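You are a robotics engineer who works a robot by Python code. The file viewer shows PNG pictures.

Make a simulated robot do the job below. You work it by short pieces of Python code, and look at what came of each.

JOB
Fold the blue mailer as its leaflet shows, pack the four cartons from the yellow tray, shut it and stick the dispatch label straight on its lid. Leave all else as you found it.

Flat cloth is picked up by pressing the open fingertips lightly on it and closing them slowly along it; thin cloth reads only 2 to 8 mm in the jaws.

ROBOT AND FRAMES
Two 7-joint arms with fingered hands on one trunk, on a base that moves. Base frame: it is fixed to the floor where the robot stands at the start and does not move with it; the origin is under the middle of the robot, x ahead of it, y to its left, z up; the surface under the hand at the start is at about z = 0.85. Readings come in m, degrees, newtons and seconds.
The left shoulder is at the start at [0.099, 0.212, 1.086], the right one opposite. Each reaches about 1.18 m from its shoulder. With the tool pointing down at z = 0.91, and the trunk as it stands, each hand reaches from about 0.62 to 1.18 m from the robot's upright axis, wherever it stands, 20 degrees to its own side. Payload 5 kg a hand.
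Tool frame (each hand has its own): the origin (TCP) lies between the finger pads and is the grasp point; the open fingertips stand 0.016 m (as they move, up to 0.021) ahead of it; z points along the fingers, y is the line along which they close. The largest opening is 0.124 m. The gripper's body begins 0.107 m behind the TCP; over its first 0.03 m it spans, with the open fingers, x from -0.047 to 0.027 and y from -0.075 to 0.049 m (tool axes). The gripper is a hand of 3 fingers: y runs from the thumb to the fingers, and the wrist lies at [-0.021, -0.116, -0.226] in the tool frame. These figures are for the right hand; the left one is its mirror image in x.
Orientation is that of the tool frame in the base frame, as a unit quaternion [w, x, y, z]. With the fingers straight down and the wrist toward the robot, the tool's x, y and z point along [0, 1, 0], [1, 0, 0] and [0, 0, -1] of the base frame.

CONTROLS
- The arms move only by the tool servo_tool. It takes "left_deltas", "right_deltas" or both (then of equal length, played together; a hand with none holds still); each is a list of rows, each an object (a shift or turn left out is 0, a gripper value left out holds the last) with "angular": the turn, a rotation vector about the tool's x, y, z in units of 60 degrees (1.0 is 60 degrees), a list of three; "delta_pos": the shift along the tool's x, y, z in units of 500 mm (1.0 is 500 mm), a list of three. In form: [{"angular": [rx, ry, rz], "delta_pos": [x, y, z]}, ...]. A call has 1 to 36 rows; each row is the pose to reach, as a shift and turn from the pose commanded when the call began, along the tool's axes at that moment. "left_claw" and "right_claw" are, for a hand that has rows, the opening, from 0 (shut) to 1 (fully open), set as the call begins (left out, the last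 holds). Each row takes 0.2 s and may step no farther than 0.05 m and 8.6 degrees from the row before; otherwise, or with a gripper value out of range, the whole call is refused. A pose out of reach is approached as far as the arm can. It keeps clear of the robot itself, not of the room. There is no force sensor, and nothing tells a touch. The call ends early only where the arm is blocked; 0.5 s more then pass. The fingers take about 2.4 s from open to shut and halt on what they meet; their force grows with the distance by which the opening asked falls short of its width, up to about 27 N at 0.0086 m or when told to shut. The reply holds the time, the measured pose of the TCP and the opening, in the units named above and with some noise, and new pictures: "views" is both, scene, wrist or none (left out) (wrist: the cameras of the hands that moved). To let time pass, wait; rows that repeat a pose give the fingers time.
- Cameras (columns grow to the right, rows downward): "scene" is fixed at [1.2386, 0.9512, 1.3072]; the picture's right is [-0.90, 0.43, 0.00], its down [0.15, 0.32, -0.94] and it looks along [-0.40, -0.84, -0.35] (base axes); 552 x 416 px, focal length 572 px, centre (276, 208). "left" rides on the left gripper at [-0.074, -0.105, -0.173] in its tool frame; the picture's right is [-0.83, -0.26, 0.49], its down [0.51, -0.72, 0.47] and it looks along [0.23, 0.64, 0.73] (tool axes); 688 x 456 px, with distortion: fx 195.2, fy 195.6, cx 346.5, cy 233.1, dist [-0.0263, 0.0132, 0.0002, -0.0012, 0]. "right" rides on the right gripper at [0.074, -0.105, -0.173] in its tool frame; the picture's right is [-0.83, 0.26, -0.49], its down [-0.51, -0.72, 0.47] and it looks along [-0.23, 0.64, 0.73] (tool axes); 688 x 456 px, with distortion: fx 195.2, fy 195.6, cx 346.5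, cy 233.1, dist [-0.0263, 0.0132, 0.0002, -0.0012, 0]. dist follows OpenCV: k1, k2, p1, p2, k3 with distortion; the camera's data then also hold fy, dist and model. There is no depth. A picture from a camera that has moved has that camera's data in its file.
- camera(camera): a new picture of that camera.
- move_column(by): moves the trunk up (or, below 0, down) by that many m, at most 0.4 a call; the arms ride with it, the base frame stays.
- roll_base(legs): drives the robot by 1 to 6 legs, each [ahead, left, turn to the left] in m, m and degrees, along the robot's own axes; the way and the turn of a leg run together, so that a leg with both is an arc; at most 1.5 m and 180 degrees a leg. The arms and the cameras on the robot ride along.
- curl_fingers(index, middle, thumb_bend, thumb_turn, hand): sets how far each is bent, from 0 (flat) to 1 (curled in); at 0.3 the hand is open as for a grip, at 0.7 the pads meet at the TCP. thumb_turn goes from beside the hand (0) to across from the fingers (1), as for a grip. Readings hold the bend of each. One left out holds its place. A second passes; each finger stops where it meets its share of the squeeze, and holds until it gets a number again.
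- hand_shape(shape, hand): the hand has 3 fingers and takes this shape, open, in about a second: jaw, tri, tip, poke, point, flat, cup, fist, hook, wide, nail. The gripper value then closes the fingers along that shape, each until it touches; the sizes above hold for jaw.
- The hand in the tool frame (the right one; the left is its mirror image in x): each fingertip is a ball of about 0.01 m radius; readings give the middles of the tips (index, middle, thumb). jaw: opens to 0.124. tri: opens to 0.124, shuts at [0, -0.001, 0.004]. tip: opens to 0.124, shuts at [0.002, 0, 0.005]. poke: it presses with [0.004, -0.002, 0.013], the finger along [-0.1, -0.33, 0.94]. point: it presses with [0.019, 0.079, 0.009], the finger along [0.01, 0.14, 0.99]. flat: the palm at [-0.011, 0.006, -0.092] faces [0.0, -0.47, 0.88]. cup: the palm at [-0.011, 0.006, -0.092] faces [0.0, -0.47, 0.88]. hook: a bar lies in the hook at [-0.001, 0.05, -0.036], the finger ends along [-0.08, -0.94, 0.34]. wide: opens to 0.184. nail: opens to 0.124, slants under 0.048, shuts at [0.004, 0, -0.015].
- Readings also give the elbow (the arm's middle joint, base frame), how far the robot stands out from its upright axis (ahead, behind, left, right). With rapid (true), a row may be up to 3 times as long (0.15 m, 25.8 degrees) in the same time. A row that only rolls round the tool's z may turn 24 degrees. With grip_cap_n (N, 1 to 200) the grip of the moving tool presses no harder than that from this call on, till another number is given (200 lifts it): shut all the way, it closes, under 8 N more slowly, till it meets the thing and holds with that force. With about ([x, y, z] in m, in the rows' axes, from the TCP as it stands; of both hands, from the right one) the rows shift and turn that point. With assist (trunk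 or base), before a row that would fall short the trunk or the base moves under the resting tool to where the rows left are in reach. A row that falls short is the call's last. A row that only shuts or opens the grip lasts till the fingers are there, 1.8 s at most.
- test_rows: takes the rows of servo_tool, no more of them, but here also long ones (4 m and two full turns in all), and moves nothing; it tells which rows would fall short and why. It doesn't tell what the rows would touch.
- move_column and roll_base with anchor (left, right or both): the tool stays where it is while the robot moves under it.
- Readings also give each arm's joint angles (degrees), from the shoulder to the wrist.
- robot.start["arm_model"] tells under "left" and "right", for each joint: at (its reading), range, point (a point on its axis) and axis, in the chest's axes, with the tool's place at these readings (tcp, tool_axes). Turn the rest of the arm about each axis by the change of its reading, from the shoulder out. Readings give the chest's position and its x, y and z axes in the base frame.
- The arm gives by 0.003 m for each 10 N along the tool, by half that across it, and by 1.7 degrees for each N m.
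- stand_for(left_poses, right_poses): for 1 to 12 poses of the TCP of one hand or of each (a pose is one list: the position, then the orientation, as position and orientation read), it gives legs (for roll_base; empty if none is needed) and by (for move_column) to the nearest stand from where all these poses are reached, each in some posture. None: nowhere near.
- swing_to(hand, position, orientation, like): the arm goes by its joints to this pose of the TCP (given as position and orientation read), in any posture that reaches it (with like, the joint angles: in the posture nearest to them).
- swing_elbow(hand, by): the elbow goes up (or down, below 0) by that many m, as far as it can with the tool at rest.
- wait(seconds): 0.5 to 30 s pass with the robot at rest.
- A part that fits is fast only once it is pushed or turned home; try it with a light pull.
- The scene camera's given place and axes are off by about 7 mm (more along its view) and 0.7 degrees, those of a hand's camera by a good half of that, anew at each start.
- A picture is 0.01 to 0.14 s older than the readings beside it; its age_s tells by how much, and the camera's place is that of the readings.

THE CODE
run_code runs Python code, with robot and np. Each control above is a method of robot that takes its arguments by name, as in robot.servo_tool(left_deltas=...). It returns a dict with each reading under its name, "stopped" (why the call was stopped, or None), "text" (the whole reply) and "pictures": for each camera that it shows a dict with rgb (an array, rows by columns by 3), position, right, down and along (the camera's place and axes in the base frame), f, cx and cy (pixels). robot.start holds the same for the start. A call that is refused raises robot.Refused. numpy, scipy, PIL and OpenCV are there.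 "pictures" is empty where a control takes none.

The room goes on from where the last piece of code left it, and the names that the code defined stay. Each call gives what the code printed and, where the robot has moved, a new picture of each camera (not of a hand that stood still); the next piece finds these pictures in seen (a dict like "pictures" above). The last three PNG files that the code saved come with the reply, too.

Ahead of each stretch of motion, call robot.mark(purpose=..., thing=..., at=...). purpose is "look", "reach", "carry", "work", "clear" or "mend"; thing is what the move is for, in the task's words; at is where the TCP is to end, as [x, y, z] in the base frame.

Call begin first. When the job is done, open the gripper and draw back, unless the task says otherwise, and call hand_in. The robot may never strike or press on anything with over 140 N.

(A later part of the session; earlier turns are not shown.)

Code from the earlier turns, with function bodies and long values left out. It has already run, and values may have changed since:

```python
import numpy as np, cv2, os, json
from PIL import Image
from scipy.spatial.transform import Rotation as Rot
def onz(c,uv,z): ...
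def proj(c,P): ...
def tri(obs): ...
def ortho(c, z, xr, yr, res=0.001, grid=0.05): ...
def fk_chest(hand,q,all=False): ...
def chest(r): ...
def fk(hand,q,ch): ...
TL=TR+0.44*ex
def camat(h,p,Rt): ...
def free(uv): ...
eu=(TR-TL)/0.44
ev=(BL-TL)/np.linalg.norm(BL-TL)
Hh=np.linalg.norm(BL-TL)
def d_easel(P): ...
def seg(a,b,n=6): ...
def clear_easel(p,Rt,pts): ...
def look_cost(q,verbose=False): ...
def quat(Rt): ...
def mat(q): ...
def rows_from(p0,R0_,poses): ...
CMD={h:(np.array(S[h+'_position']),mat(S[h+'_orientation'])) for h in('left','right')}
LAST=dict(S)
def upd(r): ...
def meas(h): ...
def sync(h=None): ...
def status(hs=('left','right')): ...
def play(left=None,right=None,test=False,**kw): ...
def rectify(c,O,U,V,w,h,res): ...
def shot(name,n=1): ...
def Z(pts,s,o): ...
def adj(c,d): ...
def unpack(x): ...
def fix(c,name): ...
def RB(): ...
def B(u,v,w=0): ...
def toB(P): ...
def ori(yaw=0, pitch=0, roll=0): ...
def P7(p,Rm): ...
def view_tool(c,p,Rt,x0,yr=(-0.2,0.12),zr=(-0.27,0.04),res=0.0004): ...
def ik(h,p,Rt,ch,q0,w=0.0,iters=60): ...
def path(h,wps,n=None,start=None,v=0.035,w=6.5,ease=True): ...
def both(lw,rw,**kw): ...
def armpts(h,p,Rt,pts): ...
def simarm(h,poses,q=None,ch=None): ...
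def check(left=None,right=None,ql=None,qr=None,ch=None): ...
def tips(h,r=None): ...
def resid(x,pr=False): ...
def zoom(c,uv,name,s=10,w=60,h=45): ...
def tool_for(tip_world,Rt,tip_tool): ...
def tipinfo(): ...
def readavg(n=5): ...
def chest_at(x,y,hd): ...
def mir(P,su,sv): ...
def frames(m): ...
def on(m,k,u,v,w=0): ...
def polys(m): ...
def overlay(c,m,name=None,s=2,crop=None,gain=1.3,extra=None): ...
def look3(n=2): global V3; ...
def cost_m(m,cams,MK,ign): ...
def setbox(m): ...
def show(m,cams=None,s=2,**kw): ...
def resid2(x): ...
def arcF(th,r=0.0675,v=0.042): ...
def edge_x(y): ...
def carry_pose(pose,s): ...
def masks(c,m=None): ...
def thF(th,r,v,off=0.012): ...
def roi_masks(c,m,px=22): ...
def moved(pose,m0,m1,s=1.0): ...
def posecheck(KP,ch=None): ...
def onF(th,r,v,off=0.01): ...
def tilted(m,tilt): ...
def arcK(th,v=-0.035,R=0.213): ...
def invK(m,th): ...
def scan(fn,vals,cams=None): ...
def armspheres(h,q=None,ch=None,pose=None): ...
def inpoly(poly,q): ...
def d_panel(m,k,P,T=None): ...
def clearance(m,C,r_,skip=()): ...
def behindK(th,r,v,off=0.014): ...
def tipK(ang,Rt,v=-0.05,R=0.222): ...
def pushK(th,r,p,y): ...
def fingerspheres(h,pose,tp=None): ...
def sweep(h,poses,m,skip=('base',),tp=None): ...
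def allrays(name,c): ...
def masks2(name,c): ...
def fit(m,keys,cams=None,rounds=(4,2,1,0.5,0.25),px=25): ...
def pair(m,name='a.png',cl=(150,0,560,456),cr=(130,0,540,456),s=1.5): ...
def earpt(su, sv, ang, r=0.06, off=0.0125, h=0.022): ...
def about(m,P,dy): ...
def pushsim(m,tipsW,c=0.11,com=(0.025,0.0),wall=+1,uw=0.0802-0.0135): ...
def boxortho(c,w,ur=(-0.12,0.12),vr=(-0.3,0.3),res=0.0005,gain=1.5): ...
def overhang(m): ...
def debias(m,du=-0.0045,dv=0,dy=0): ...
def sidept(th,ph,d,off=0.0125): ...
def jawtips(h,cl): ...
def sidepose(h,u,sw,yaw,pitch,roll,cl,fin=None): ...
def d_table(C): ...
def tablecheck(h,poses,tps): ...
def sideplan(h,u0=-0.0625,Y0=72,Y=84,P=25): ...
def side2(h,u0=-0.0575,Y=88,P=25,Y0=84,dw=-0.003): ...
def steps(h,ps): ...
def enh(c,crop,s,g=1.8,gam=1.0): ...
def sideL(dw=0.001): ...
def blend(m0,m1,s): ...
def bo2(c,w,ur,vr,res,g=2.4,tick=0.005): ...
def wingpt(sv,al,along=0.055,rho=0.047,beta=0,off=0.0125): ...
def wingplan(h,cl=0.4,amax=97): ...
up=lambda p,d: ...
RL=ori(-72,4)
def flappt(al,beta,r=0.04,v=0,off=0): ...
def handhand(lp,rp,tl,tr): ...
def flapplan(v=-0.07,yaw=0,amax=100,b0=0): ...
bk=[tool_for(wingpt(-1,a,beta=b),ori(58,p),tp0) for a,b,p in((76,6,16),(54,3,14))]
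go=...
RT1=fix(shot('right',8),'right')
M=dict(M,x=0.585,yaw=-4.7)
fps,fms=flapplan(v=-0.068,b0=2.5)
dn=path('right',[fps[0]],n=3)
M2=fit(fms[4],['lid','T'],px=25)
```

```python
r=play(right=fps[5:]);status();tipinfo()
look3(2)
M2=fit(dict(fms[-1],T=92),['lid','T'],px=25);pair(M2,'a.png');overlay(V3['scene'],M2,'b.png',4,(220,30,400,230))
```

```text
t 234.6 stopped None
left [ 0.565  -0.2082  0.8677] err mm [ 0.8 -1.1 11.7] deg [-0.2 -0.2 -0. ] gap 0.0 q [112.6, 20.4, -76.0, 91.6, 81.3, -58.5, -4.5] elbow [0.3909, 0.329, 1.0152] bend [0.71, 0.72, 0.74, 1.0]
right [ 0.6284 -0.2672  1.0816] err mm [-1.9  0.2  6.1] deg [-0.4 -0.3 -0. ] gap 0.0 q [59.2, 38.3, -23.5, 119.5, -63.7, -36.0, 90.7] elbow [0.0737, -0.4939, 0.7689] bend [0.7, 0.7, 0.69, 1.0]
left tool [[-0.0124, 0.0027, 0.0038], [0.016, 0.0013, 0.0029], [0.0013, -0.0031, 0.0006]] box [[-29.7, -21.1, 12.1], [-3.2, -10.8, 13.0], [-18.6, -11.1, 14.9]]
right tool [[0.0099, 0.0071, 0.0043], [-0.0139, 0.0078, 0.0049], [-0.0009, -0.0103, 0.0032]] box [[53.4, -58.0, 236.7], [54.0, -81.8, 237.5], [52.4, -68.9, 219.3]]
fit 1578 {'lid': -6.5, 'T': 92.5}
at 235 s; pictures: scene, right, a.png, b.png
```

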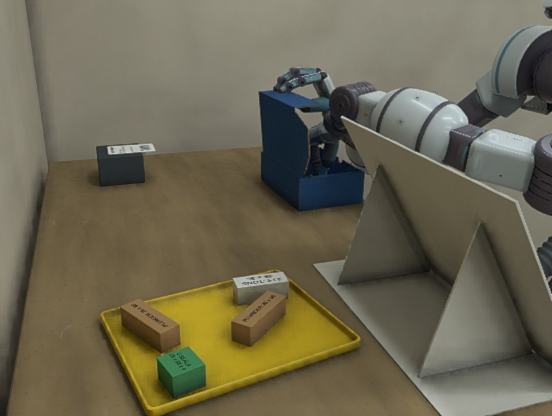

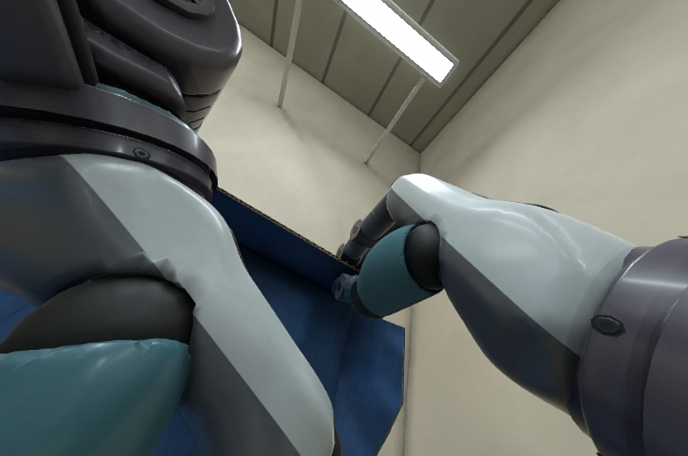

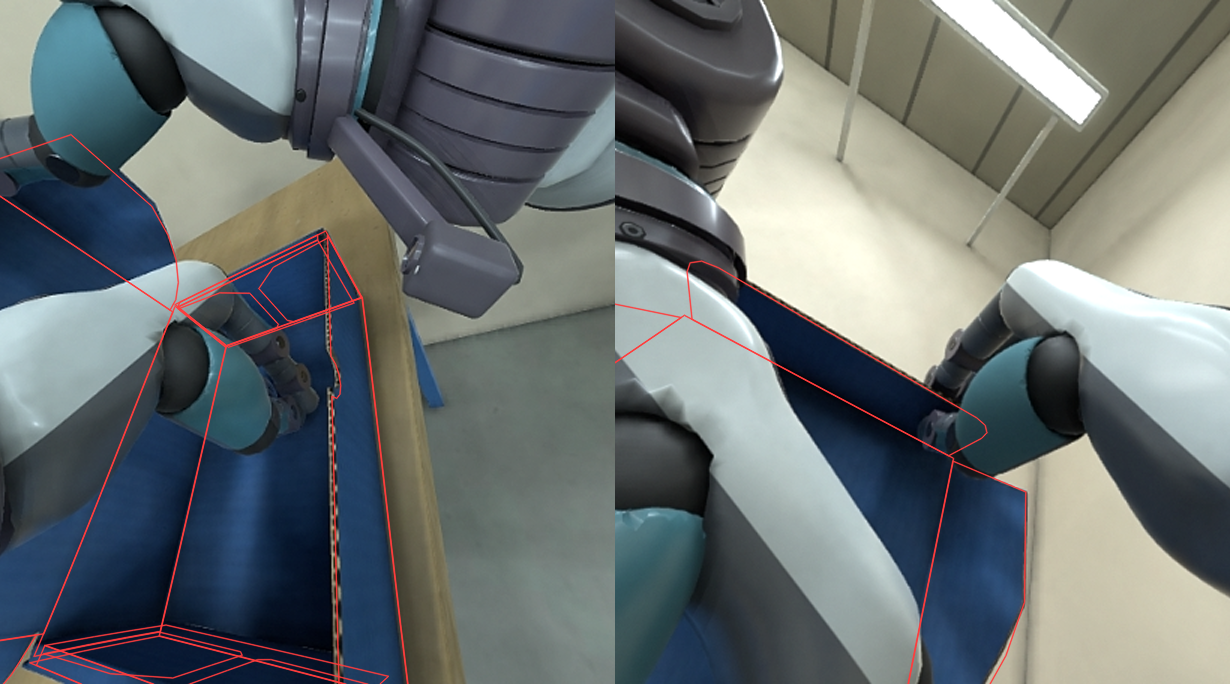

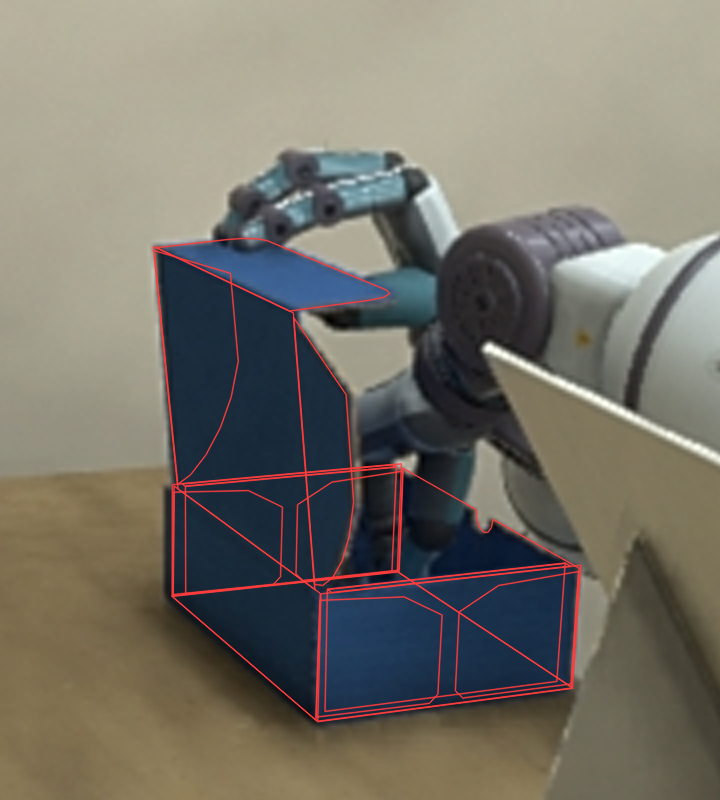

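```python
M=dict(M,lid=0,T=55,WR=63);setbox(M)
bk=[tool_for(flappt(a,b,v=-0.068),ori(0,p),[0,0,0.004]) for a,b,p in((86,-4,83),(72,-2,76),(60,0,69))]
RR=ori(64,4);pinRup=(B(-0.022,0.0,0.075),RR)
wd=(bk[-1][0]-0.05*bk[-1][1][:,2],ori(4,60))
b_=bk+path('right',[wd,(B(-0.04,-0.06,0.21),ori(28,34)),(B(-0.03,-0.02,0.13),ori(54,12)),pinRup],start=bk[-1],v=0.04,w=7.5)
pre,wps,wms=wingplan('left')
pl=CMD['left']
a_=path('left',[(B(-0.02,-0.015,0.03),RL),(B(-0.018,0.03,0.10),ori(-74,3)),(B(-0.005,0.125,0.125),ori(-70,2))]+pre[:2],n=len(b_))
sweep('right',b_[3:],M,tp=jawtips('right',0.3));sweep('left',a_,M,tp=jawtips('left',0.35))
handhand(a_,b_,jawtips('left',0.3),jawtips('right',0.3))
pinR=(B(-0.022,0.018,0.002),RR)
res=check(a_+wps,b_+[pinR]);steps('right',b_)
sweep('right',[(B(-0.022,0.018,0.014),RR)]*3,[wms[1],dict(wms[3],lid=15),dict(wms[-1],lid=14)],tp=jawtips('right',0))
sweep('left',wps,wms,tp=jawtips('left',0.4),skip=('base','WL'))
handhand(wps,[pinR],jawtips('left',0.4),jawtips('right',0))
play(a_,b_,test=True);
```

```text
right [(0.01, 'T', 17), (0.012, 'T', 18), (0.013, 'T', 18), (0.013, 'T', 18), (0.015, 'T', 18), (0.024, 'T', 18), (0.039, 'T', 18), (0.037, 'T', 21), (0.037, 'T', 21), (0.035, 'T', 14), (0.024, 'T', 14), (0.025, 'T', 14), (0.036, 'T', 14), (0.034, 'F', 19), (0.033, 'T', 9)]
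left [(0.021, 'T', 0), (0.017, 'T', 0), (0.016, 'T', 0), (0.018, 'T', 9), (0.016, 'T', 9), (0.023, 'T', 9), (0.02, 'T', 11), (0.017, 'T', 11), (0.015, 'T', 12), (0.014, 'T', 14), (0.025, 'T', 14), (0.021, 'WL', 21), (0.019, 'WL', 21), (0.027, 'WL', 21), (0.024, 'WL', 20), (0.018, 'WL', 20), (0.014, 'WL', 20), (0.018, 'WL', 20)]
hand-hand [(0.039, 15, 15), (0.036, 15, 15), (0.041, 15, 15), (0.048, 14, 19), (0.043, 13, 19), (0.046, 13, 19), (0.061, 13, 19), (0.076, 13, 17), (0.092, 13, 17), (0.113, 13, 17), (0.14, 13, 17), (0.165, 20, 17), (0.18, 20, 17), (0.189, 13, 20), (0.189, 13, 13), (0.183, 13, 13), (0.178, 13, 13), (0.169, 20, 14)]
left n 27 err 0.0 margin 39 easel 0.059 @ 17 wall 0.562 table 0.052 q end [103.  36. -53. 102.  78. -61.  -2.] elbow [0.33 0.46 0.97]
right n 27 err 0.0 margin 10 easel 0.277 @ 18 wall 0.084 table -0.137 q end [ 95.  50. -54. 104.  86. -66. -18.] elbow [ 0.18 -0.56  0.96]
arm-arm 0.004 @ 2
steps [(0.01, 7.0), (0.009, 7.0), (0.007, 7.0), (0.025, 4.0), (0.021, 4.4), (0.01, 5.0), (0.011, 5.9), (0.014, 6.8), (0.017, 7.5), (0.018, 8.1), (0.017, 8.1), (0.018, 8.1), (0.02, 7.5), (0.02, 6.8), (0.019, 5.9), (0.02, 5.0), (0.021, 4.4), (0.021, 4.0)]
right [(0.009, 'T', 0), (-0.011, 'T', 0), (-0.007, 'T', 0)]
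left [(0.033, 'lid', 13), (0.034, 'lid', 20), (0.034, 'lid', 20), (0.036, 'lid', 20), (0.038, 'lid', 17), (0.032, 'lid', 18), (0.026, 'lid', 18), (0.023, 'lid', 18), (0.023, 'lid', 18)]
hand-hand [(0.119, 17, 14), (0.112, 17, 14), (0.105, 17, 14), (0.096, 17, 14), (0.085, 17, 13), (0.073, 17, 13), (0.064, 17, 13), (0.058, 17, 14), (0.058, 17, 14)]
every row is in reach
left fingertips at the last pose, as now bent (base frame): [[0.684, 0.015, 0.987], [0.708, 0.031, 0.988], [0.693, 0.026, 0.99]]
right fingertips at the last pose, as now bent (base frame): [[0.558, -0.183, 0.924], [0.578, -0.196, 0.924], [0.558, -0.203, 0.925]]
at 235 s; pictures: scene
```

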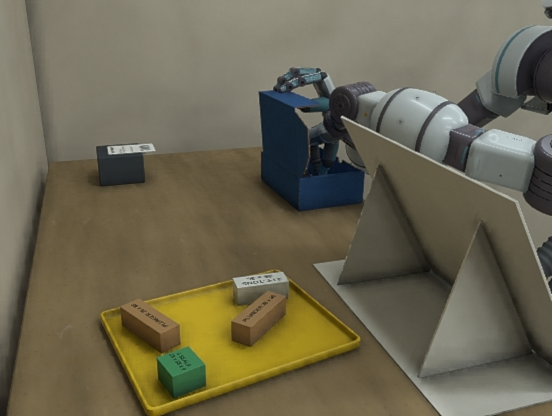

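```python
RR=ori(46,6);pinRup=(B(-0.02,0.005,0.075),RR)
b_=bk+path('right',[wd,(B(-0.04,-0.06,0.21),ori(22,35)),(B(-0.025,-0.015,0.13),ori(40,14)),pinRup],start=bk[-1],v=0.04,w=7.5)
a_=path('left',[(B(-0.022,-0.015,0.03),RL),(B(-0.022,0.03,0.10),ori(-72,3)),(B(-0.008,0.125,0.125),ori(-68,2))]+pre[:2],n=len(b_))
sweep('right',b_[3:],M,tp=jawtips('right',0.3))
sweep('right',[(B(-0.02,0.02,0.014),RR)]*3,[wms[1],dict(wms[3],lid=15),dict(wms[-1],lid=14)],tp=jawtips('right',0))
handhand(a_,b_,jawtips('left',0.3),jawtips('right',0.3))
robot.mark(purpose='reach',thing='blue mailer',at=a_[-1][0].tolist())
r=play(a_,b_,left_claw=0.4,right_claw=0.25);status()
look3(4)
M=fit(M,['x','y','yaw','lid','WR','T'],px=25);setbox(M);tipinfo();pair(M,'a.png');overlay(V3['scene'],M,'b.png',4,(220,30,400,230))
```

```text
right [(0.01, 'T', 17), (0.012, 'T', 18), (0.013, 'T', 18), (0.013, 'T', 18), (0.019, 'T', 18), (0.034, 'T', 18), (0.04, 'T', 21), (0.037, 'T', 21), (0.031, 'T', 14), (0.021, 'T', 14), (0.03, 'T', 14), (0.031, 'F', 19), (0.031, 'F', 19)]
right [(0.027, 'F', 22), (0.026, 'T', 0), (0.027, 'F', 22)]
hand-hand [(0.04, 15, 15), (0.037, 15, 15), (0.042, 15, 15), (0.045, 14, 19), (0.045, 13, 19), (0.056, 13, 19), (0.082, 13, 17), (0.098, 13, 17), (0.121, 13, 17), (0.151, 13, 17), (0.175, 20, 17), (0.185, 20, 17), (0.188, 20, 20), (0.18, 13, 13), (0.174, 13, 13), (0.167, 20, 13)]
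t 238.9 stopped None
left [0.6937 0.0225 0.9899] err mm [ 0.2 -1.7 -1.9] deg [ 0.3 -0.  -0.2] gap 0.0493 q [121.2, 34.6, -70.8, 84.2, 88.0, -69.8, -5.0] elbow [0.3585, 0.4423, 1.0925] bend [0.54, 0.54, 0.54, 1.0]
right [ 0.5658 -0.1917  0.928 ] err mm [ 0.3 -2.9  1. ] deg [-0.2  0.  -0. ] gap 0.0318 q [97.6, 52.6, -50.3, 111.1, 75.8, -68.8, 5.8] elbow [0.1673, -0.5764, 0.9841] bend [0.6, 0.6, 0.59, 1.0]
fit 1986 {'x': 0.5905, 'y': -0.1954, 'yaw': -5.5, 'lid': 1.5, 'WR': 65.5, 'T': 55.5}
left tool [[-0.0091, 0.0338, 0.0047], [0.0158, 0.0355, 0.0048], [0.0002, -0.0357, 0.0031]] box [[95.8, 194.7, 133.1], [116.3, 209.0, 133.0], [59.7, 254.8, 134.9]]
right tool [[0.009, 0.0254, 0.0054], [-0.0153, 0.0249, 0.0054], [-0.0008, -0.0267, 0.0029]] box [[-13.8, 26.3, 73.2], [3.6, 9.3, 73.2], [-42.3, -18.4, 70.4]]
at 239 s; pictures: scene, right, left, a.png, b.png
```

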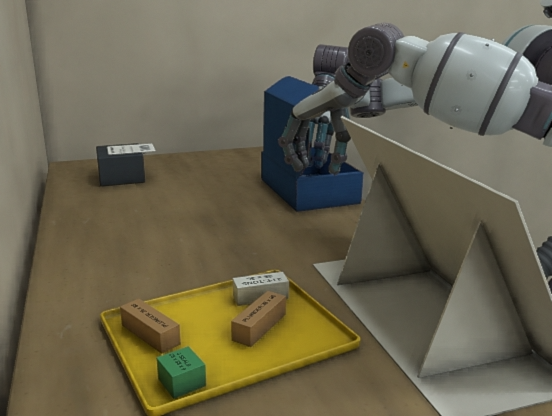

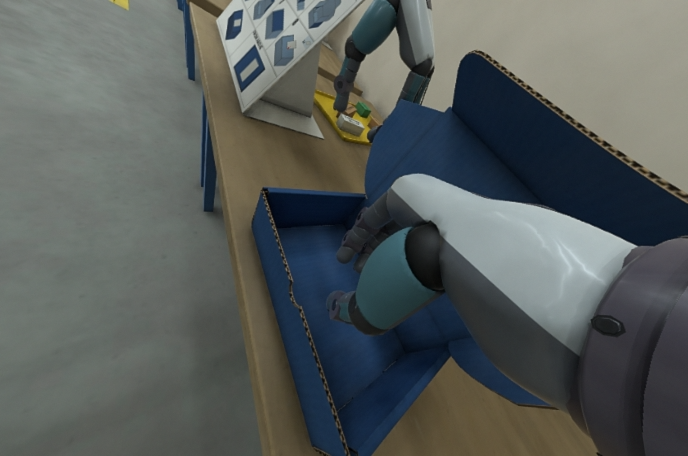

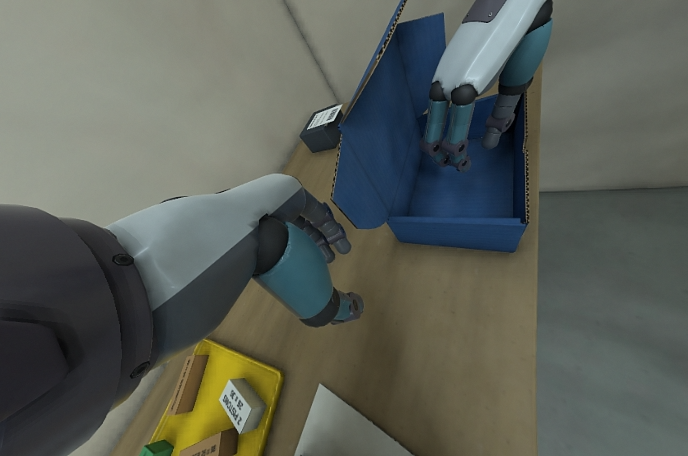

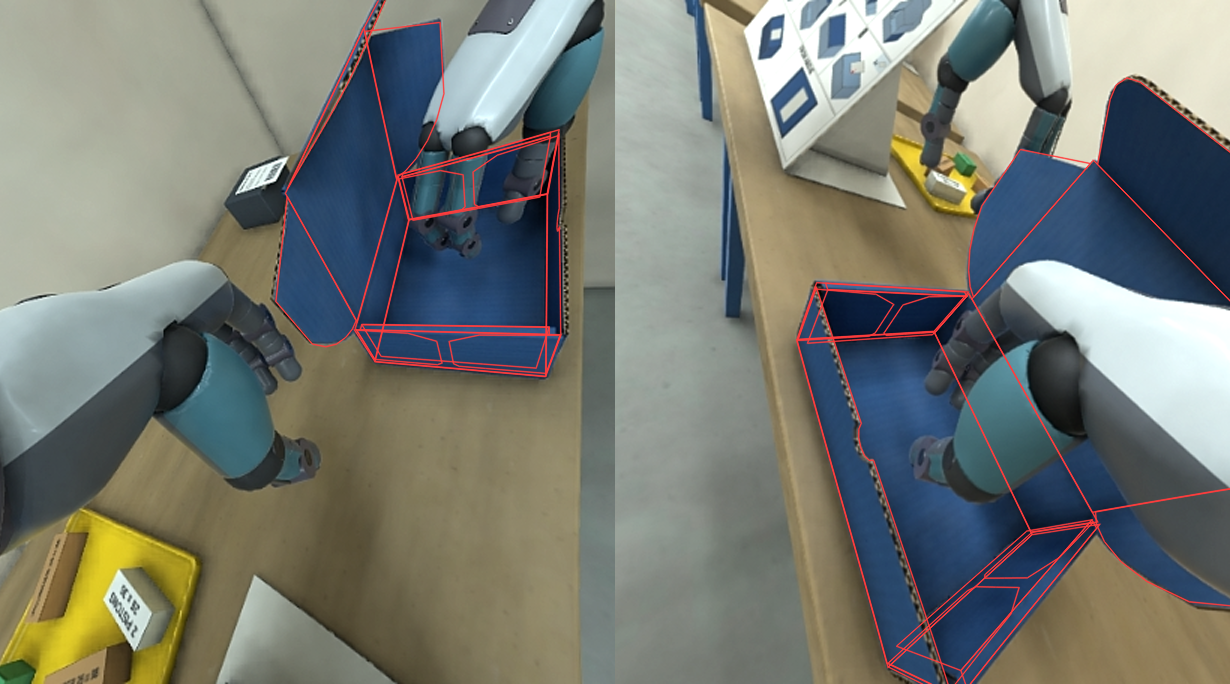

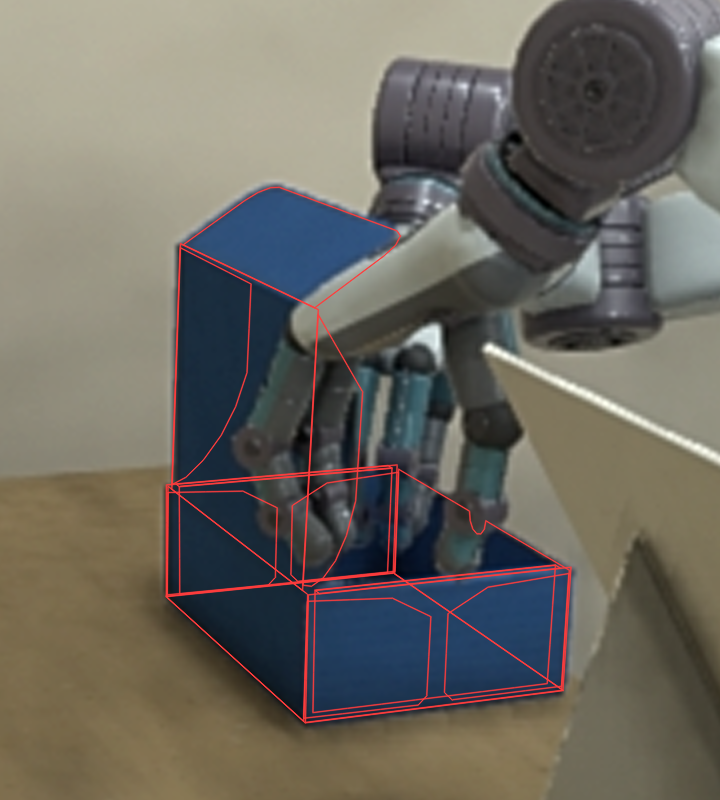

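```python
LT1=fix(shot('left',8),'left')
pre,wps,wms=wingplan('left',amax=95)
b_=[(B(-0.02,0.005+0.015*min(1,i/4),w),RR) for i,w in enumerate((0.068,0.058,0.046,0.034,0.024,0.016,0.008,0.003))]
a_=path('left',[pre[2]],n=8)
robot.mark(purpose='work',thing='blue mailer',at=wps[-1][0].tolist())
r=play(a_+wps,b_,right_claw=0.0);status();tipinfo()
look3(2)
M2=fit(dict(M,WL=92,lid=12),['x','y','yaw','lid','WL'],px=25);pair(M2,'a.png');overlay(V3['scene'],M2,'b.png',4,(220,30,400,230))
```

```text
t 242.6 stopped None
left [ 0.6225 -0.042   0.9779] err mm [-1.   2.3  0.3] deg [-0.2 -0.2  0.4] gap 0.0492 q [112.4, 40.3, -66.8, 101.1, 84.9, -51.1, -2.1] elbow [0.3287, 0.4844, 1.0323] bend [0.55, 0.54, 0.53, 1.0]
right [ 0.5711 -0.176   0.8687] err mm [-1.4 -2.4 13.7] deg [-0.3 -0.  -0. ] gap 0.0002 q [94.1, 51.3, -52.8, 110.4, 71.3, -64.8, 6.0] elbow [0.1676, -0.57, 0.9561] bend [0.71, 0.72, 0.72, 1.0]
left tool [[-0.0087, 0.0327, 0.0046], [0.0158, 0.0355, 0.0048], [0.0002, -0.0357, 0.003]] box [[27.2, 123.7, 131.8], [49.3, 134.5, 132.5], [-0.3, 183.7, 111.9]]
right tool [[0.0093, 0.0034, 0.0041], [-0.0167, 0.0014, 0.002], [-0.0009, -0.0062, 0.0024]] box [[-25.3, 26.6, 12.9], [-7.9, 7.2, 14.9], [-24.6, 12.5, 13.7]]
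fit 1971 {'x': 0.5927, 'y': -0.1932, 'yaw': -5.5, 'lid': 13.5, 'WL': 102.5}
at 243 s; pictures: scene, right, left, a.png, b.png
```

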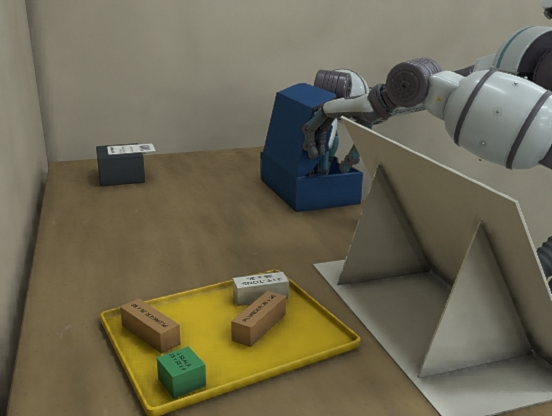

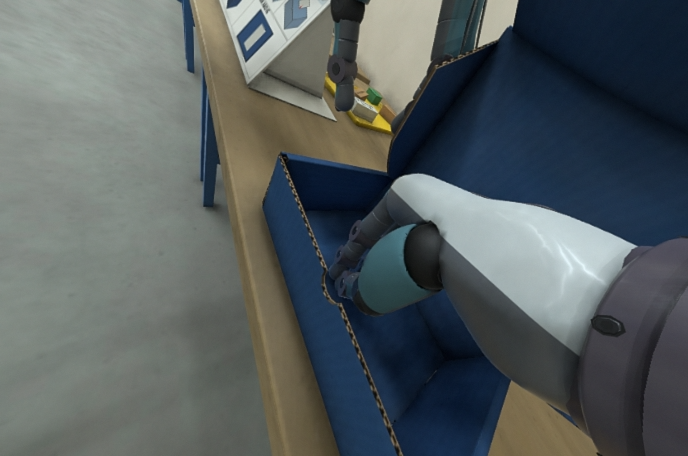

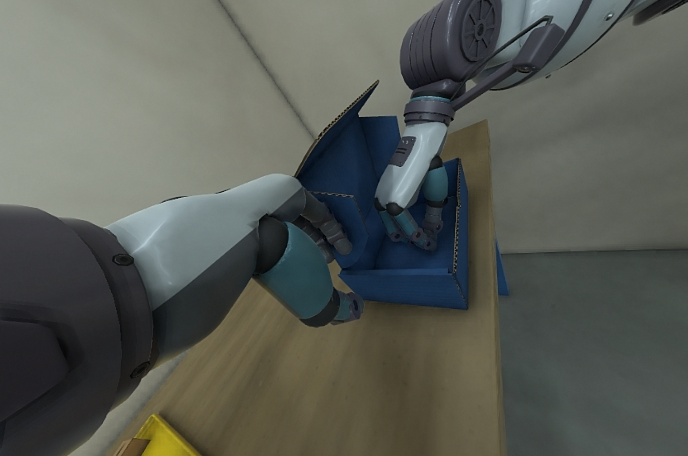

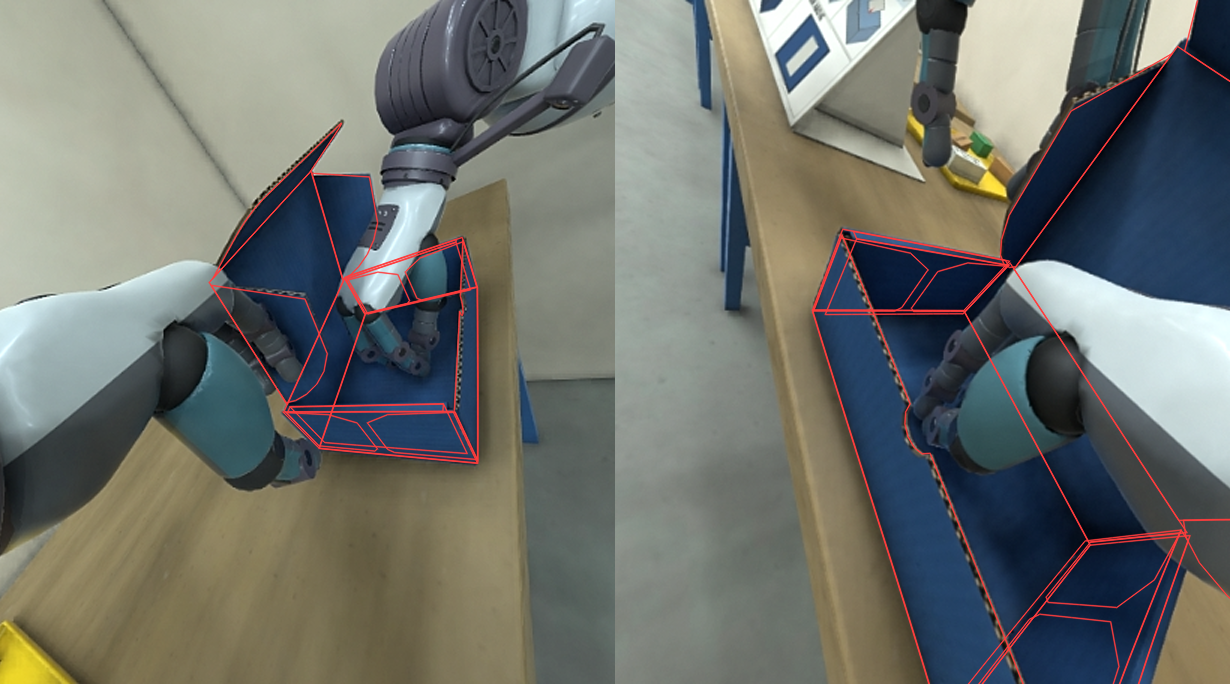

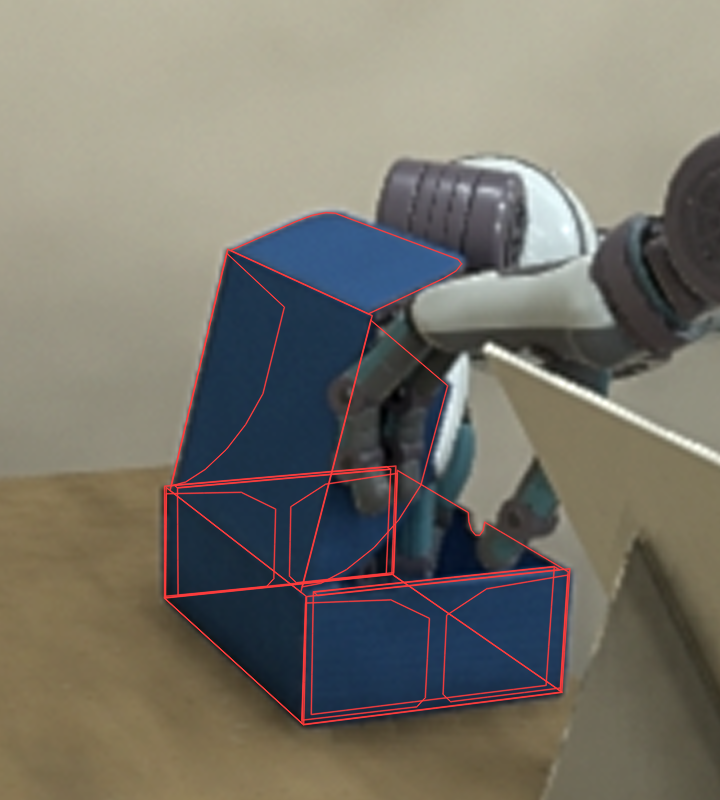

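```python
from scipy.optimize import least_squares
SC2=fix(shot('scene',10),'scene')
def cub(p,z0=0.853):
    x,y,a,L,W,H=p;Rz=Rot.from_euler('z',a,degrees=True).as_matrix()
    return np.array([[sx*L/2,sy*W/2,h] for h in(H,0) for sx,sy in((1,1),(1,-1),(-1,-1),(-1,1))])@Rz.T+[x,y,z0]
OBS={'A':([(152,260),(245,218),(447,347),(350,392)],[(162,355),(358,487),(452,443)]),
'B':([(708,332),(885,178),(980,205),(803,360)],[(710,428),(803,458),(980,295)]),
'C':([(714,115),(963,84),(995,128),(738,165)],[(740,250),(992,215),(718,200)]),
'D':([(333,517),(490,456),(577,548),(413,612)],[(342,618),(421,716),(580,655)])}
CART={}
for k,(t,bt) in OBS.items():
    t=np.array(t)/5+[90,255];bt=np.array(bt)/5+[90,255]
    P=onz(SC2,t,0.883);e1=P[1]-P[0];e2=P[2]-P[1];e=e1 if np.linalg.norm(e1)>np.linalg.norm(e2) else e2
    p0=[*P.mean(0)[:2],np.degrees(np.arctan2(e[1],e[0])),np.linalg.norm(e),min(np.linalg.norm(e1),np.linalg.norm(e2)),0.03]
    def f(p):
        uv=proj(SC2,cub(p));o=[]
        for q in t: o+=list(uv[:4][np.argmin(np.linalg.norm(uv[:4]-q,axis=1))]-q)
        for q in bt: o+=list(uv[4:][np.argmin(np.linalg.norm(uv[4:]-q,axis=1))]-q)
        return o
    s=least_squares(f,p0,x_scale=[1e-3,1e-3,1,1e-3,1e-3,1e-3]);CART[k]=s.x;print(k,s.x.round(4),round(np.sqrt(np.mean(s.fun**2)),2))
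def drawc(c,crop,s,g=1.2,cart=None,z0=0.853):
    im=np.ascontiguousarray(enh(c,crop,s,g))
    for k,p in (cart or CART).items():
        uv=(proj(c,cub(p,z0))-crop[:2])*s-0.5
        for i,j in[(0,1),(1,2),(2,3),(3,0),(4,5),(5,6),(6,7),(7,4),(0,4),(1,5),(2,6),(3,7)]:
            if np.abs(uv[[i,j]]).max()<5000: cv2.line(im,tuple((uv[i]*16).astype(int).tolist()),tuple((uv[j]*16).astype(int).tolist()),(255,0,0),1,cv2.LINE_AA,4)
    return im
Image.fromarray(drawc(LT1,(130,330,300,456),7)).save('a.png');Image.fromarray(drawc(RT1,(0,85,190,200),7)).save('b.png')
```

```text
A [1.094200e+00 2.633000e-01 1.106502e+02 9.550000e-02 3.120000e-02
 3.070000e-02] 0.27
B [ 9.468000e-01  3.099000e-01 -1.451373e+02  9.830000e-02  3.120000e-02
  3.090000e-02] 0.32
C [9.09600e-01 2.31000e-01 1.71018e+02 8.19000e-02 3.25000e-02 3.02000e-02] 0.16
D [1.08510e+00 3.83500e-01 9.93151e+01 4.54000e-02 4.28000e-02 3.05000e-02] 0.25
at 243 s; pictures: a.png, b.png
```

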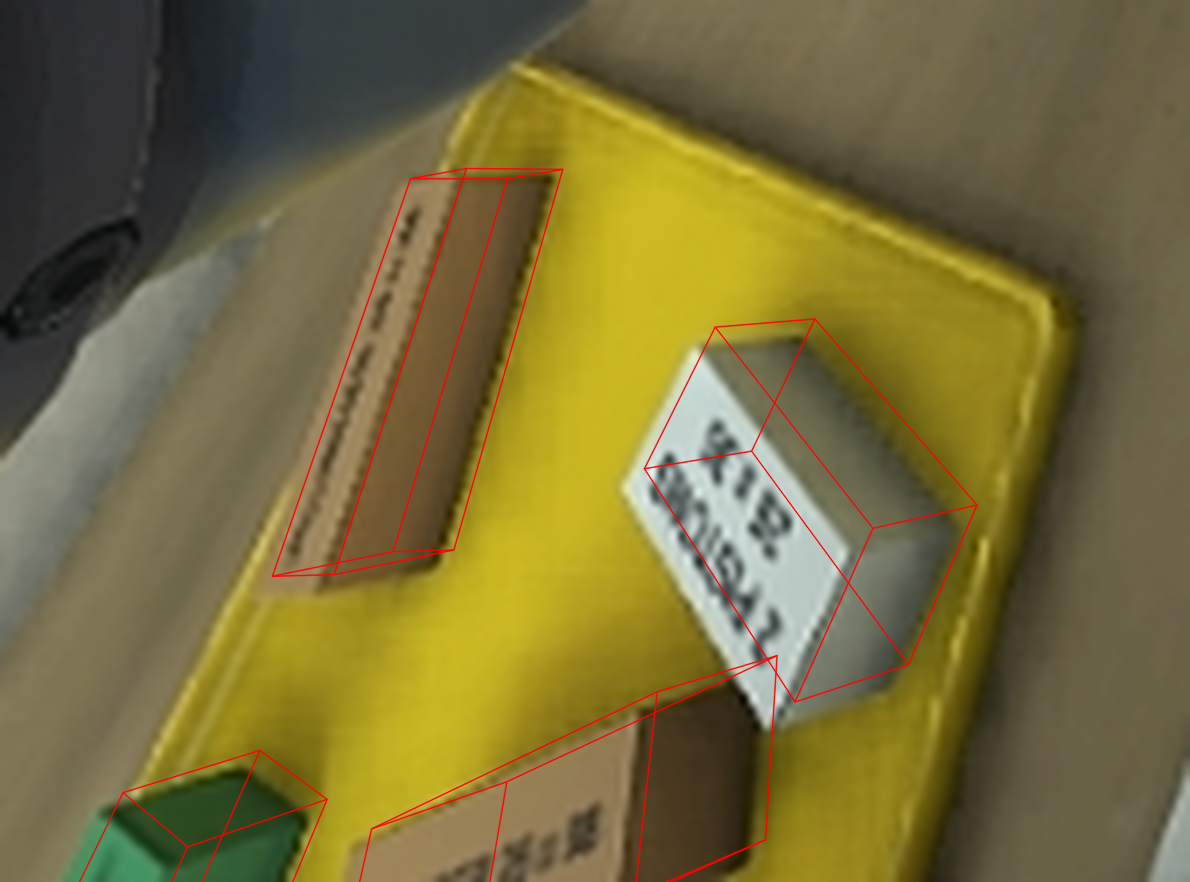

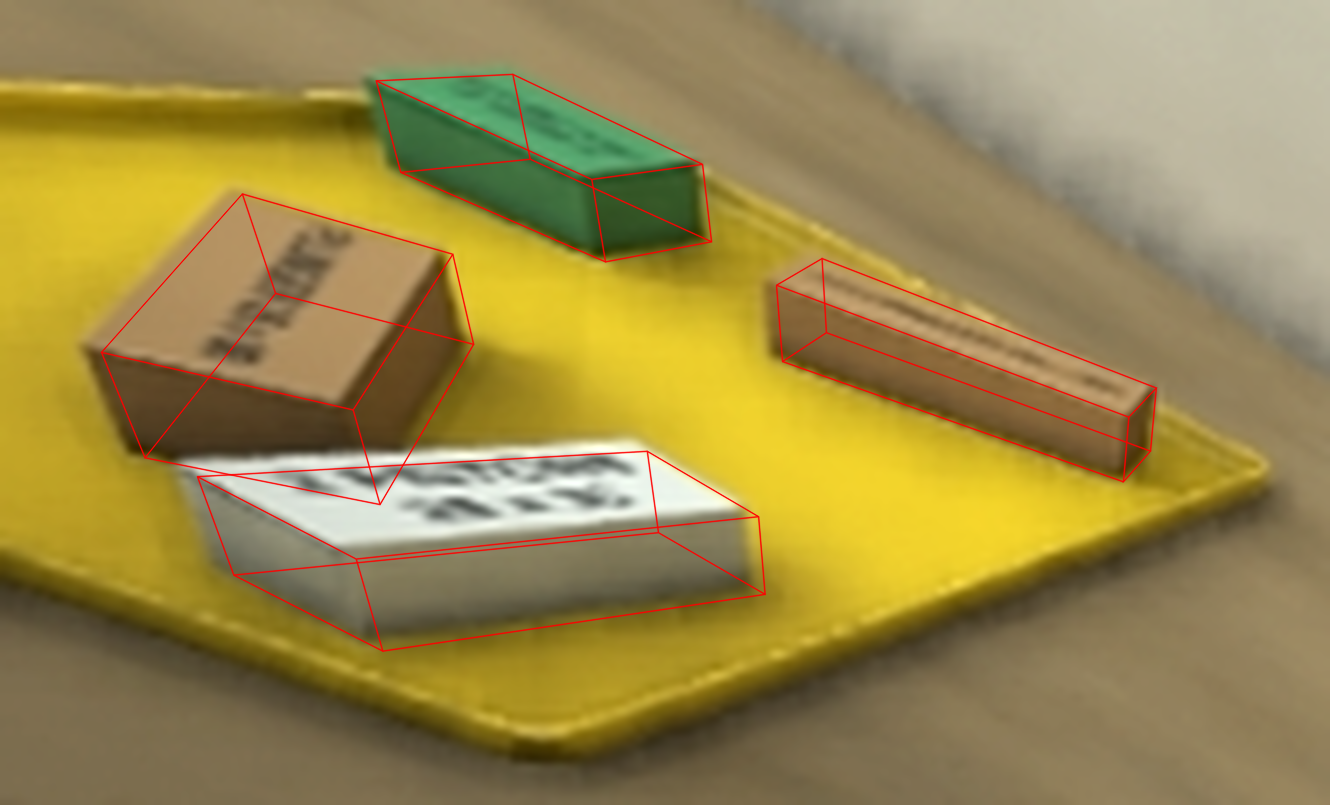

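```python
Z0=0.856
for k,(t,bt) in OBS.items():
    t=np.array(t)/5+[90,255];bt=np.array(bt)/5+[90,255]
    def f(p):
        uv=proj(SC2,cub(p,Z0));o=[]
        for q in t: o+=list(uv[:4][np.argmin(np.linalg.norm(uv[:4]-q,axis=1))]-q)
        for q in bt: o+=list(uv[4:][np.argmin(np.linalg.norm(uv[4:]-q,axis=1))]-q)
        return o
    s=least_squares(f,CART[k],x_scale=[1e-3,1e-3,1,1e-3,1e-3,1e-3]);CART[k]=s.x;print(k,[round(float(x),4) for x in s.x])
Image.fromarray(drawc(LT1,(130,330,300,456),6,z0=Z0)).save('a.png');Image.fromarray(drawc(RT1,(0,85,190,200),6,z0=Z0)).save('b.png')
tr=onz(SC2,np.array([(52,290),(925,70),(1355,415),(300,775)])/5+[90,255],0.866);print(tr.round(3))
print(TL,eu,ev,Hh)
```

```text
A [1.0952, 0.2679, 110.6502, 0.0949, 0.031, 0.0305]
B [0.9488, 0.3142, -145.1373, 0.0976, 0.031, 0.0307]
C [0.9118, 0.2359, 171.018, 0.0813, 0.0323, 0.03]
D [1.0861, 0.3873, 99.3151, 0.0451, 0.0425, 0.0303]
[[1.151 0.198 0.866]
 [0.859 0.177 0.866]
 [0.842 0.412 0.866]
 [1.136 0.432 0.866]]
[0.79969438 0.60214796 1.1166    ] [-0.13203268 -0.99124536  0.        ] [-0.48054691  0.06400827 -0.87462998] 0.29909791039056094
at 243 s; pictures: a.png, b.png
```

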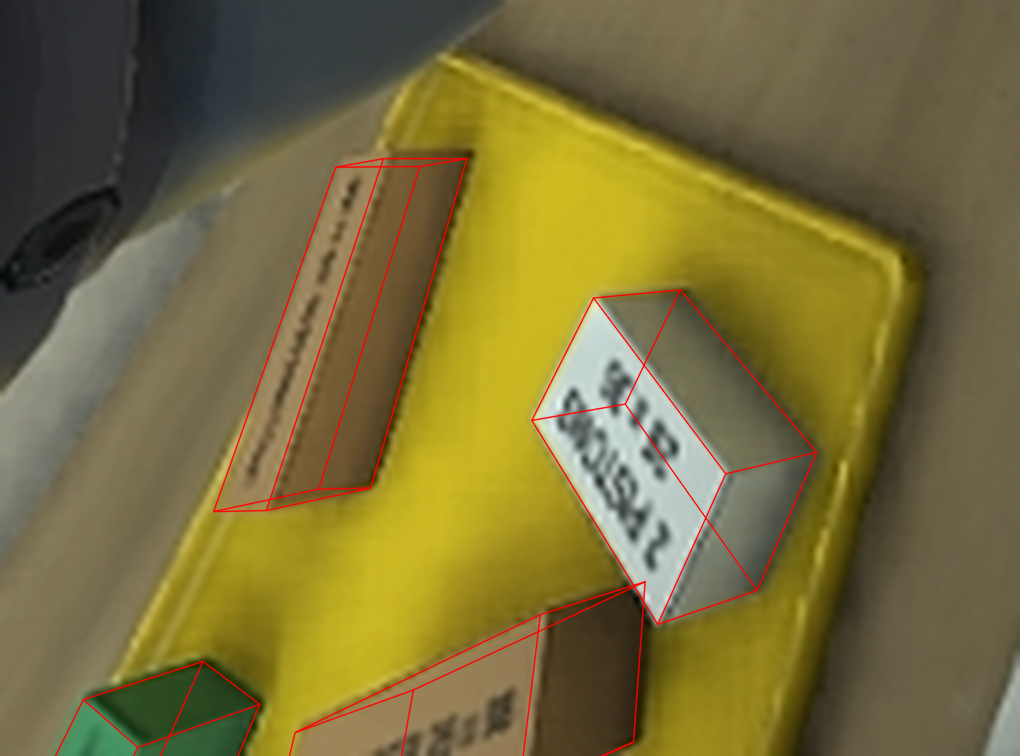

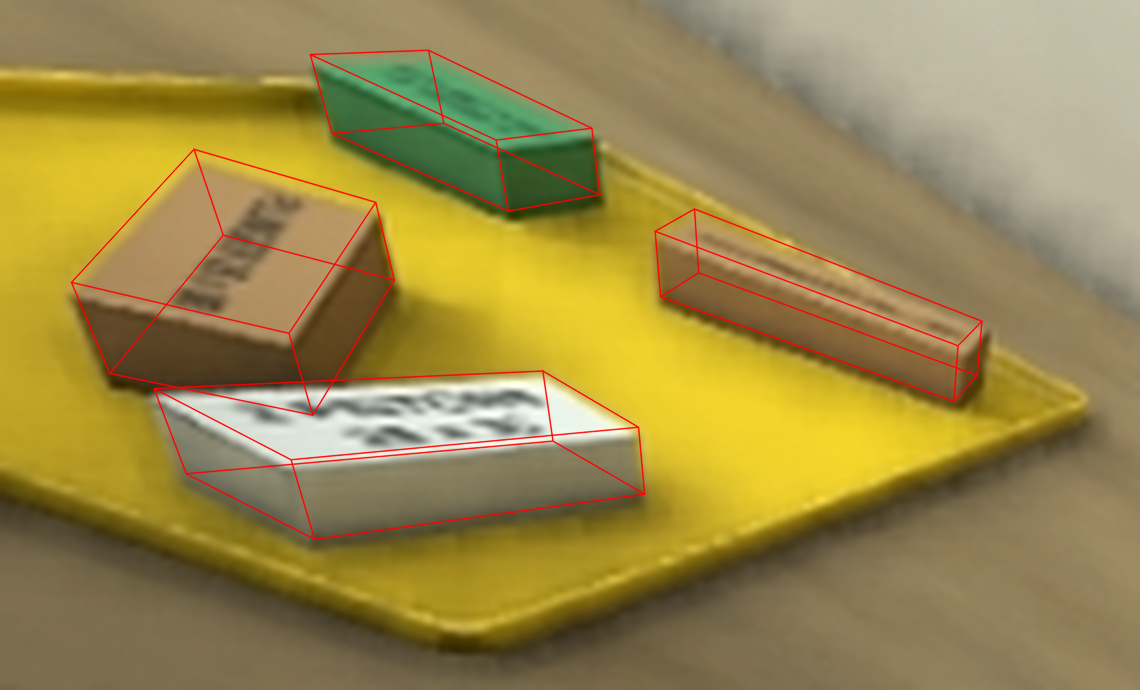

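```python
Z0=0.8553
for k in CART: CART[k][:2]+=[-0.0003,-0.001]
c=V3['left'];p,Rt=meas('left')
def toolplane(c,p,Rt,x,yr=(-0.09,0.09),zr=(-0.13,0.025),res=0.00025,g=1.6):
    ys=np.arange(yr[0],yr[1],res);zs=np.arange(zr[0],zr[1],res);Y,Zz=np.meshgrid(ys,zs)
    uv=(proj(c,np.c_[np.full(Y.size,x),Y.ravel(),Zz.ravel()]@Rt.T+p)-0.5).astype(np.float32)
    im=np.ascontiguousarray(np.clip(cv2.remap(c['rgb'],uv[:,0].reshape(Y.shape),uv[:,1].reshape(Y.shape),cv2.INTER_CUBIC)*g,0,255).astype(np.uint8))
    for y in np.arange(-0.08,0.09,0.02):
        cv2.putText(im,f'{y*1000:.0f}',(int((y-yr[0])/res)-10,10),0,0.35,(255,255,0),1)
        for z in np.arange(-0.12,0.025,0.02): cv2.drawMarker(im,(int((y-yr[0])/res),int((z-zr[0])/res)),(255,255,0),cv2.MARKER_CROSS,5,1)
    for z in np.arange(-0.12,0.025,0.02): cv2.putText(im,f'{z*1000:.0f}',(2,int((z-zr[0])/res)+4),0,0.35,(255,255,0),1)
    return im
SC3=fix(shot('scene',8),'scene')
Image.fromarray(np.concatenate([toolplane(LT1,*meas('left'),0) if False else toolplane(c,p,Rt,-0.005),toolplane(SC3,p,Rt,0.016)],1)).save('a.png')
print((SC3['position']-p)@Rt)
```

```text
[ 1.00115209 -0.48234474 -0.50266833]
at 243 s; pictures: a.png
```

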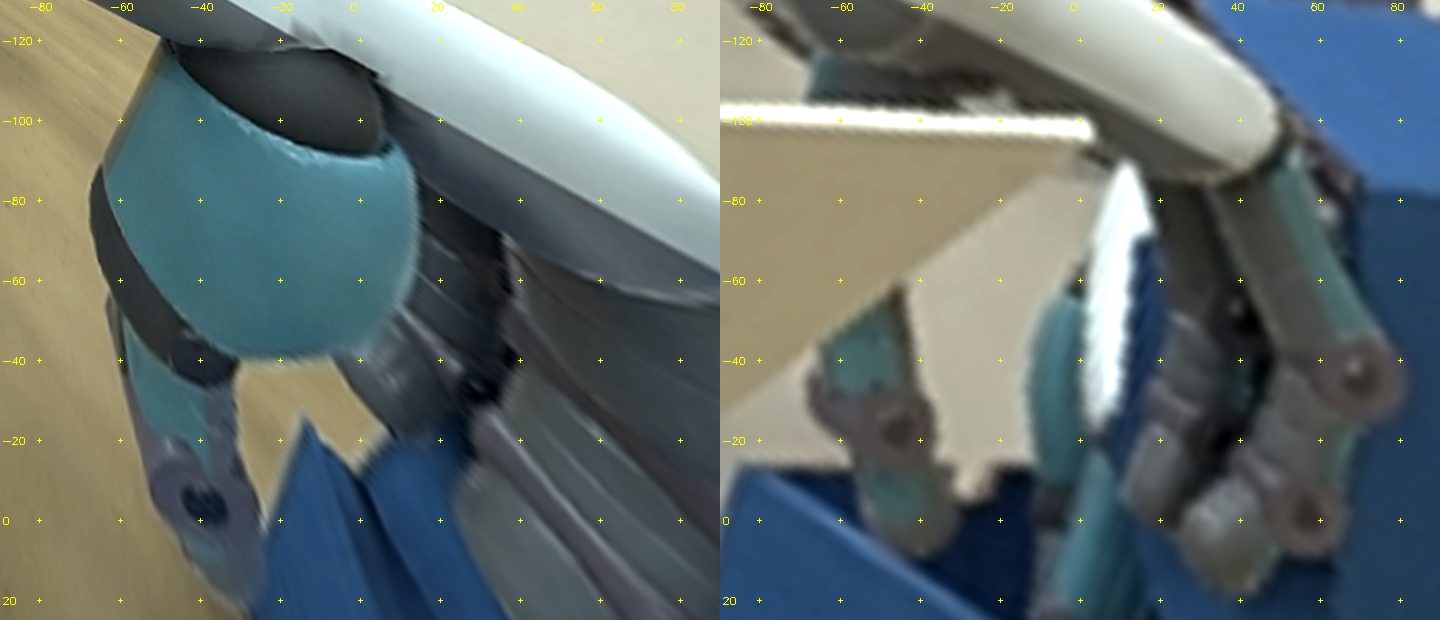

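```python
M=dict(M2,lid=1.5,WL=64);setbox(M)
tp0=jawtips('left',0.4)[0]
bk=[tool_for(wingpt(1,a,beta=b),ori(-58,p),tp0) for a,b,p in((76,6,16),(54,3,13))]
a_=bk+path('left',[(B(0.01,0.21,0.135),ori(-56,8)),(B(-0.01,0.255,0.14),ori(-52,0))],start=bk[-1],n=7)
b_=[CMD['right']]+path('right',[(B(-0.02,0.02,0.03),RR),(B(-0.028,-0.02,0.11),ori(46,8)),(B(-0.045,-0.13,0.135),ori(52,12)),(B(-0.03,-0.21,0.14),ori(56,14))],n=8)
sweep('right',b_,M,tp=jawtips('right',0.3));sweep('left',a_[2:],M,tp=jawtips('left',0.4));check(a_,b_)
print(onz(SC2,np.array([(48,165),(30,280),(10,408)]),0.85).round(3))
robot.mark(purpose='clear',thing='blue mailer',at=a_[-1][0].tolist())
r=play(a_,b_,right_claw=0.4,left_claw=0.47);status()
look3(4)
M=fit(M,['x','y','yaw','lid','WR','WL','T'],px=25);setbox(M);pair(M,'a.png');overlay(V3['scene'],M,'b.png',4,(220,30,400,230))
print(LAST['trunk travel left (down, up)'],LAST['stands out'])
```

```text
right [(0.019, 'F', 22), (0.021, 'F', 22), (0.026, 'F', 22), (0.028, 'F', 19), (0.031, 'T', 14), (0.029, 'T', 14), (0.029, 'WR', 21), (0.021, 'WR', 21), (0.033, 'WR', 18), (0.049, 'WR', 17)]
left [(0.01, 'WL', 17), (0.014, 'WL', 20), (0.023, 'WL', 20), (0.036, 'WL', 20), (0.049, 'WL', 20), (0.059, 'WL', 20), (0.067, 'WL', 20)]
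left n 10 err 0.0 margin 38 easel 0.088 @ 1 wall 0.762 table 0.087 q end [113.  42. -59. 100.  84. -76.   1.] elbow [0.32 0.5  1.04]
right n 10 err 0.0 margin 33 easel 0.286 @ 1 wall 0.082 table 0.033 q end [ 90.  68. -36.  99. 106. -69. -31.] elbow [ 0.05 -0.64  1.02]
arm-arm 0.044 @ 2
[[ 1.144 -0.684  0.85 ]
 [ 1.236  0.014  0.85 ]
 [ 1.279  0.341  0.85 ]]
t 246.0 stopped None
left [0.6083 0.0603 0.9923] err mm [ 1.1 -1.3  0.3] deg [-0.1 -0.  -0.1] gap 0.0587 q [120.0, 44.5, -69.6, 100.5, 88.5, -70.1, 1.3] elbow [0.3138, 0.515, 1.0894] bend [0.51, 0.51, 0.51, 1.0]
right [ 0.5419 -0.4011  0.9936] err mm [-0.9 -1.8  1.6] deg [-0.3  0.   0. ] gap 0.0497 q [91.9, 69.0, -37.9, 98.9, 107.0, -67.6, -31.2] elbow [0.0525, -0.646, 1.025] bend [0.54, 0.54, 0.54, 1.0]
fit 807 {'x': 0.5917, 'y': -0.1937, 'yaw': -6.3, 'lid': 1.5, 'WR': 63.5, 'WL': 67.0, 'T': 60.0}
[-0.297, 0.267] [0.852, 0.294, 0.614, 0.737]
at 246 s; pictures: scene, right, left, a.png, b.png
```

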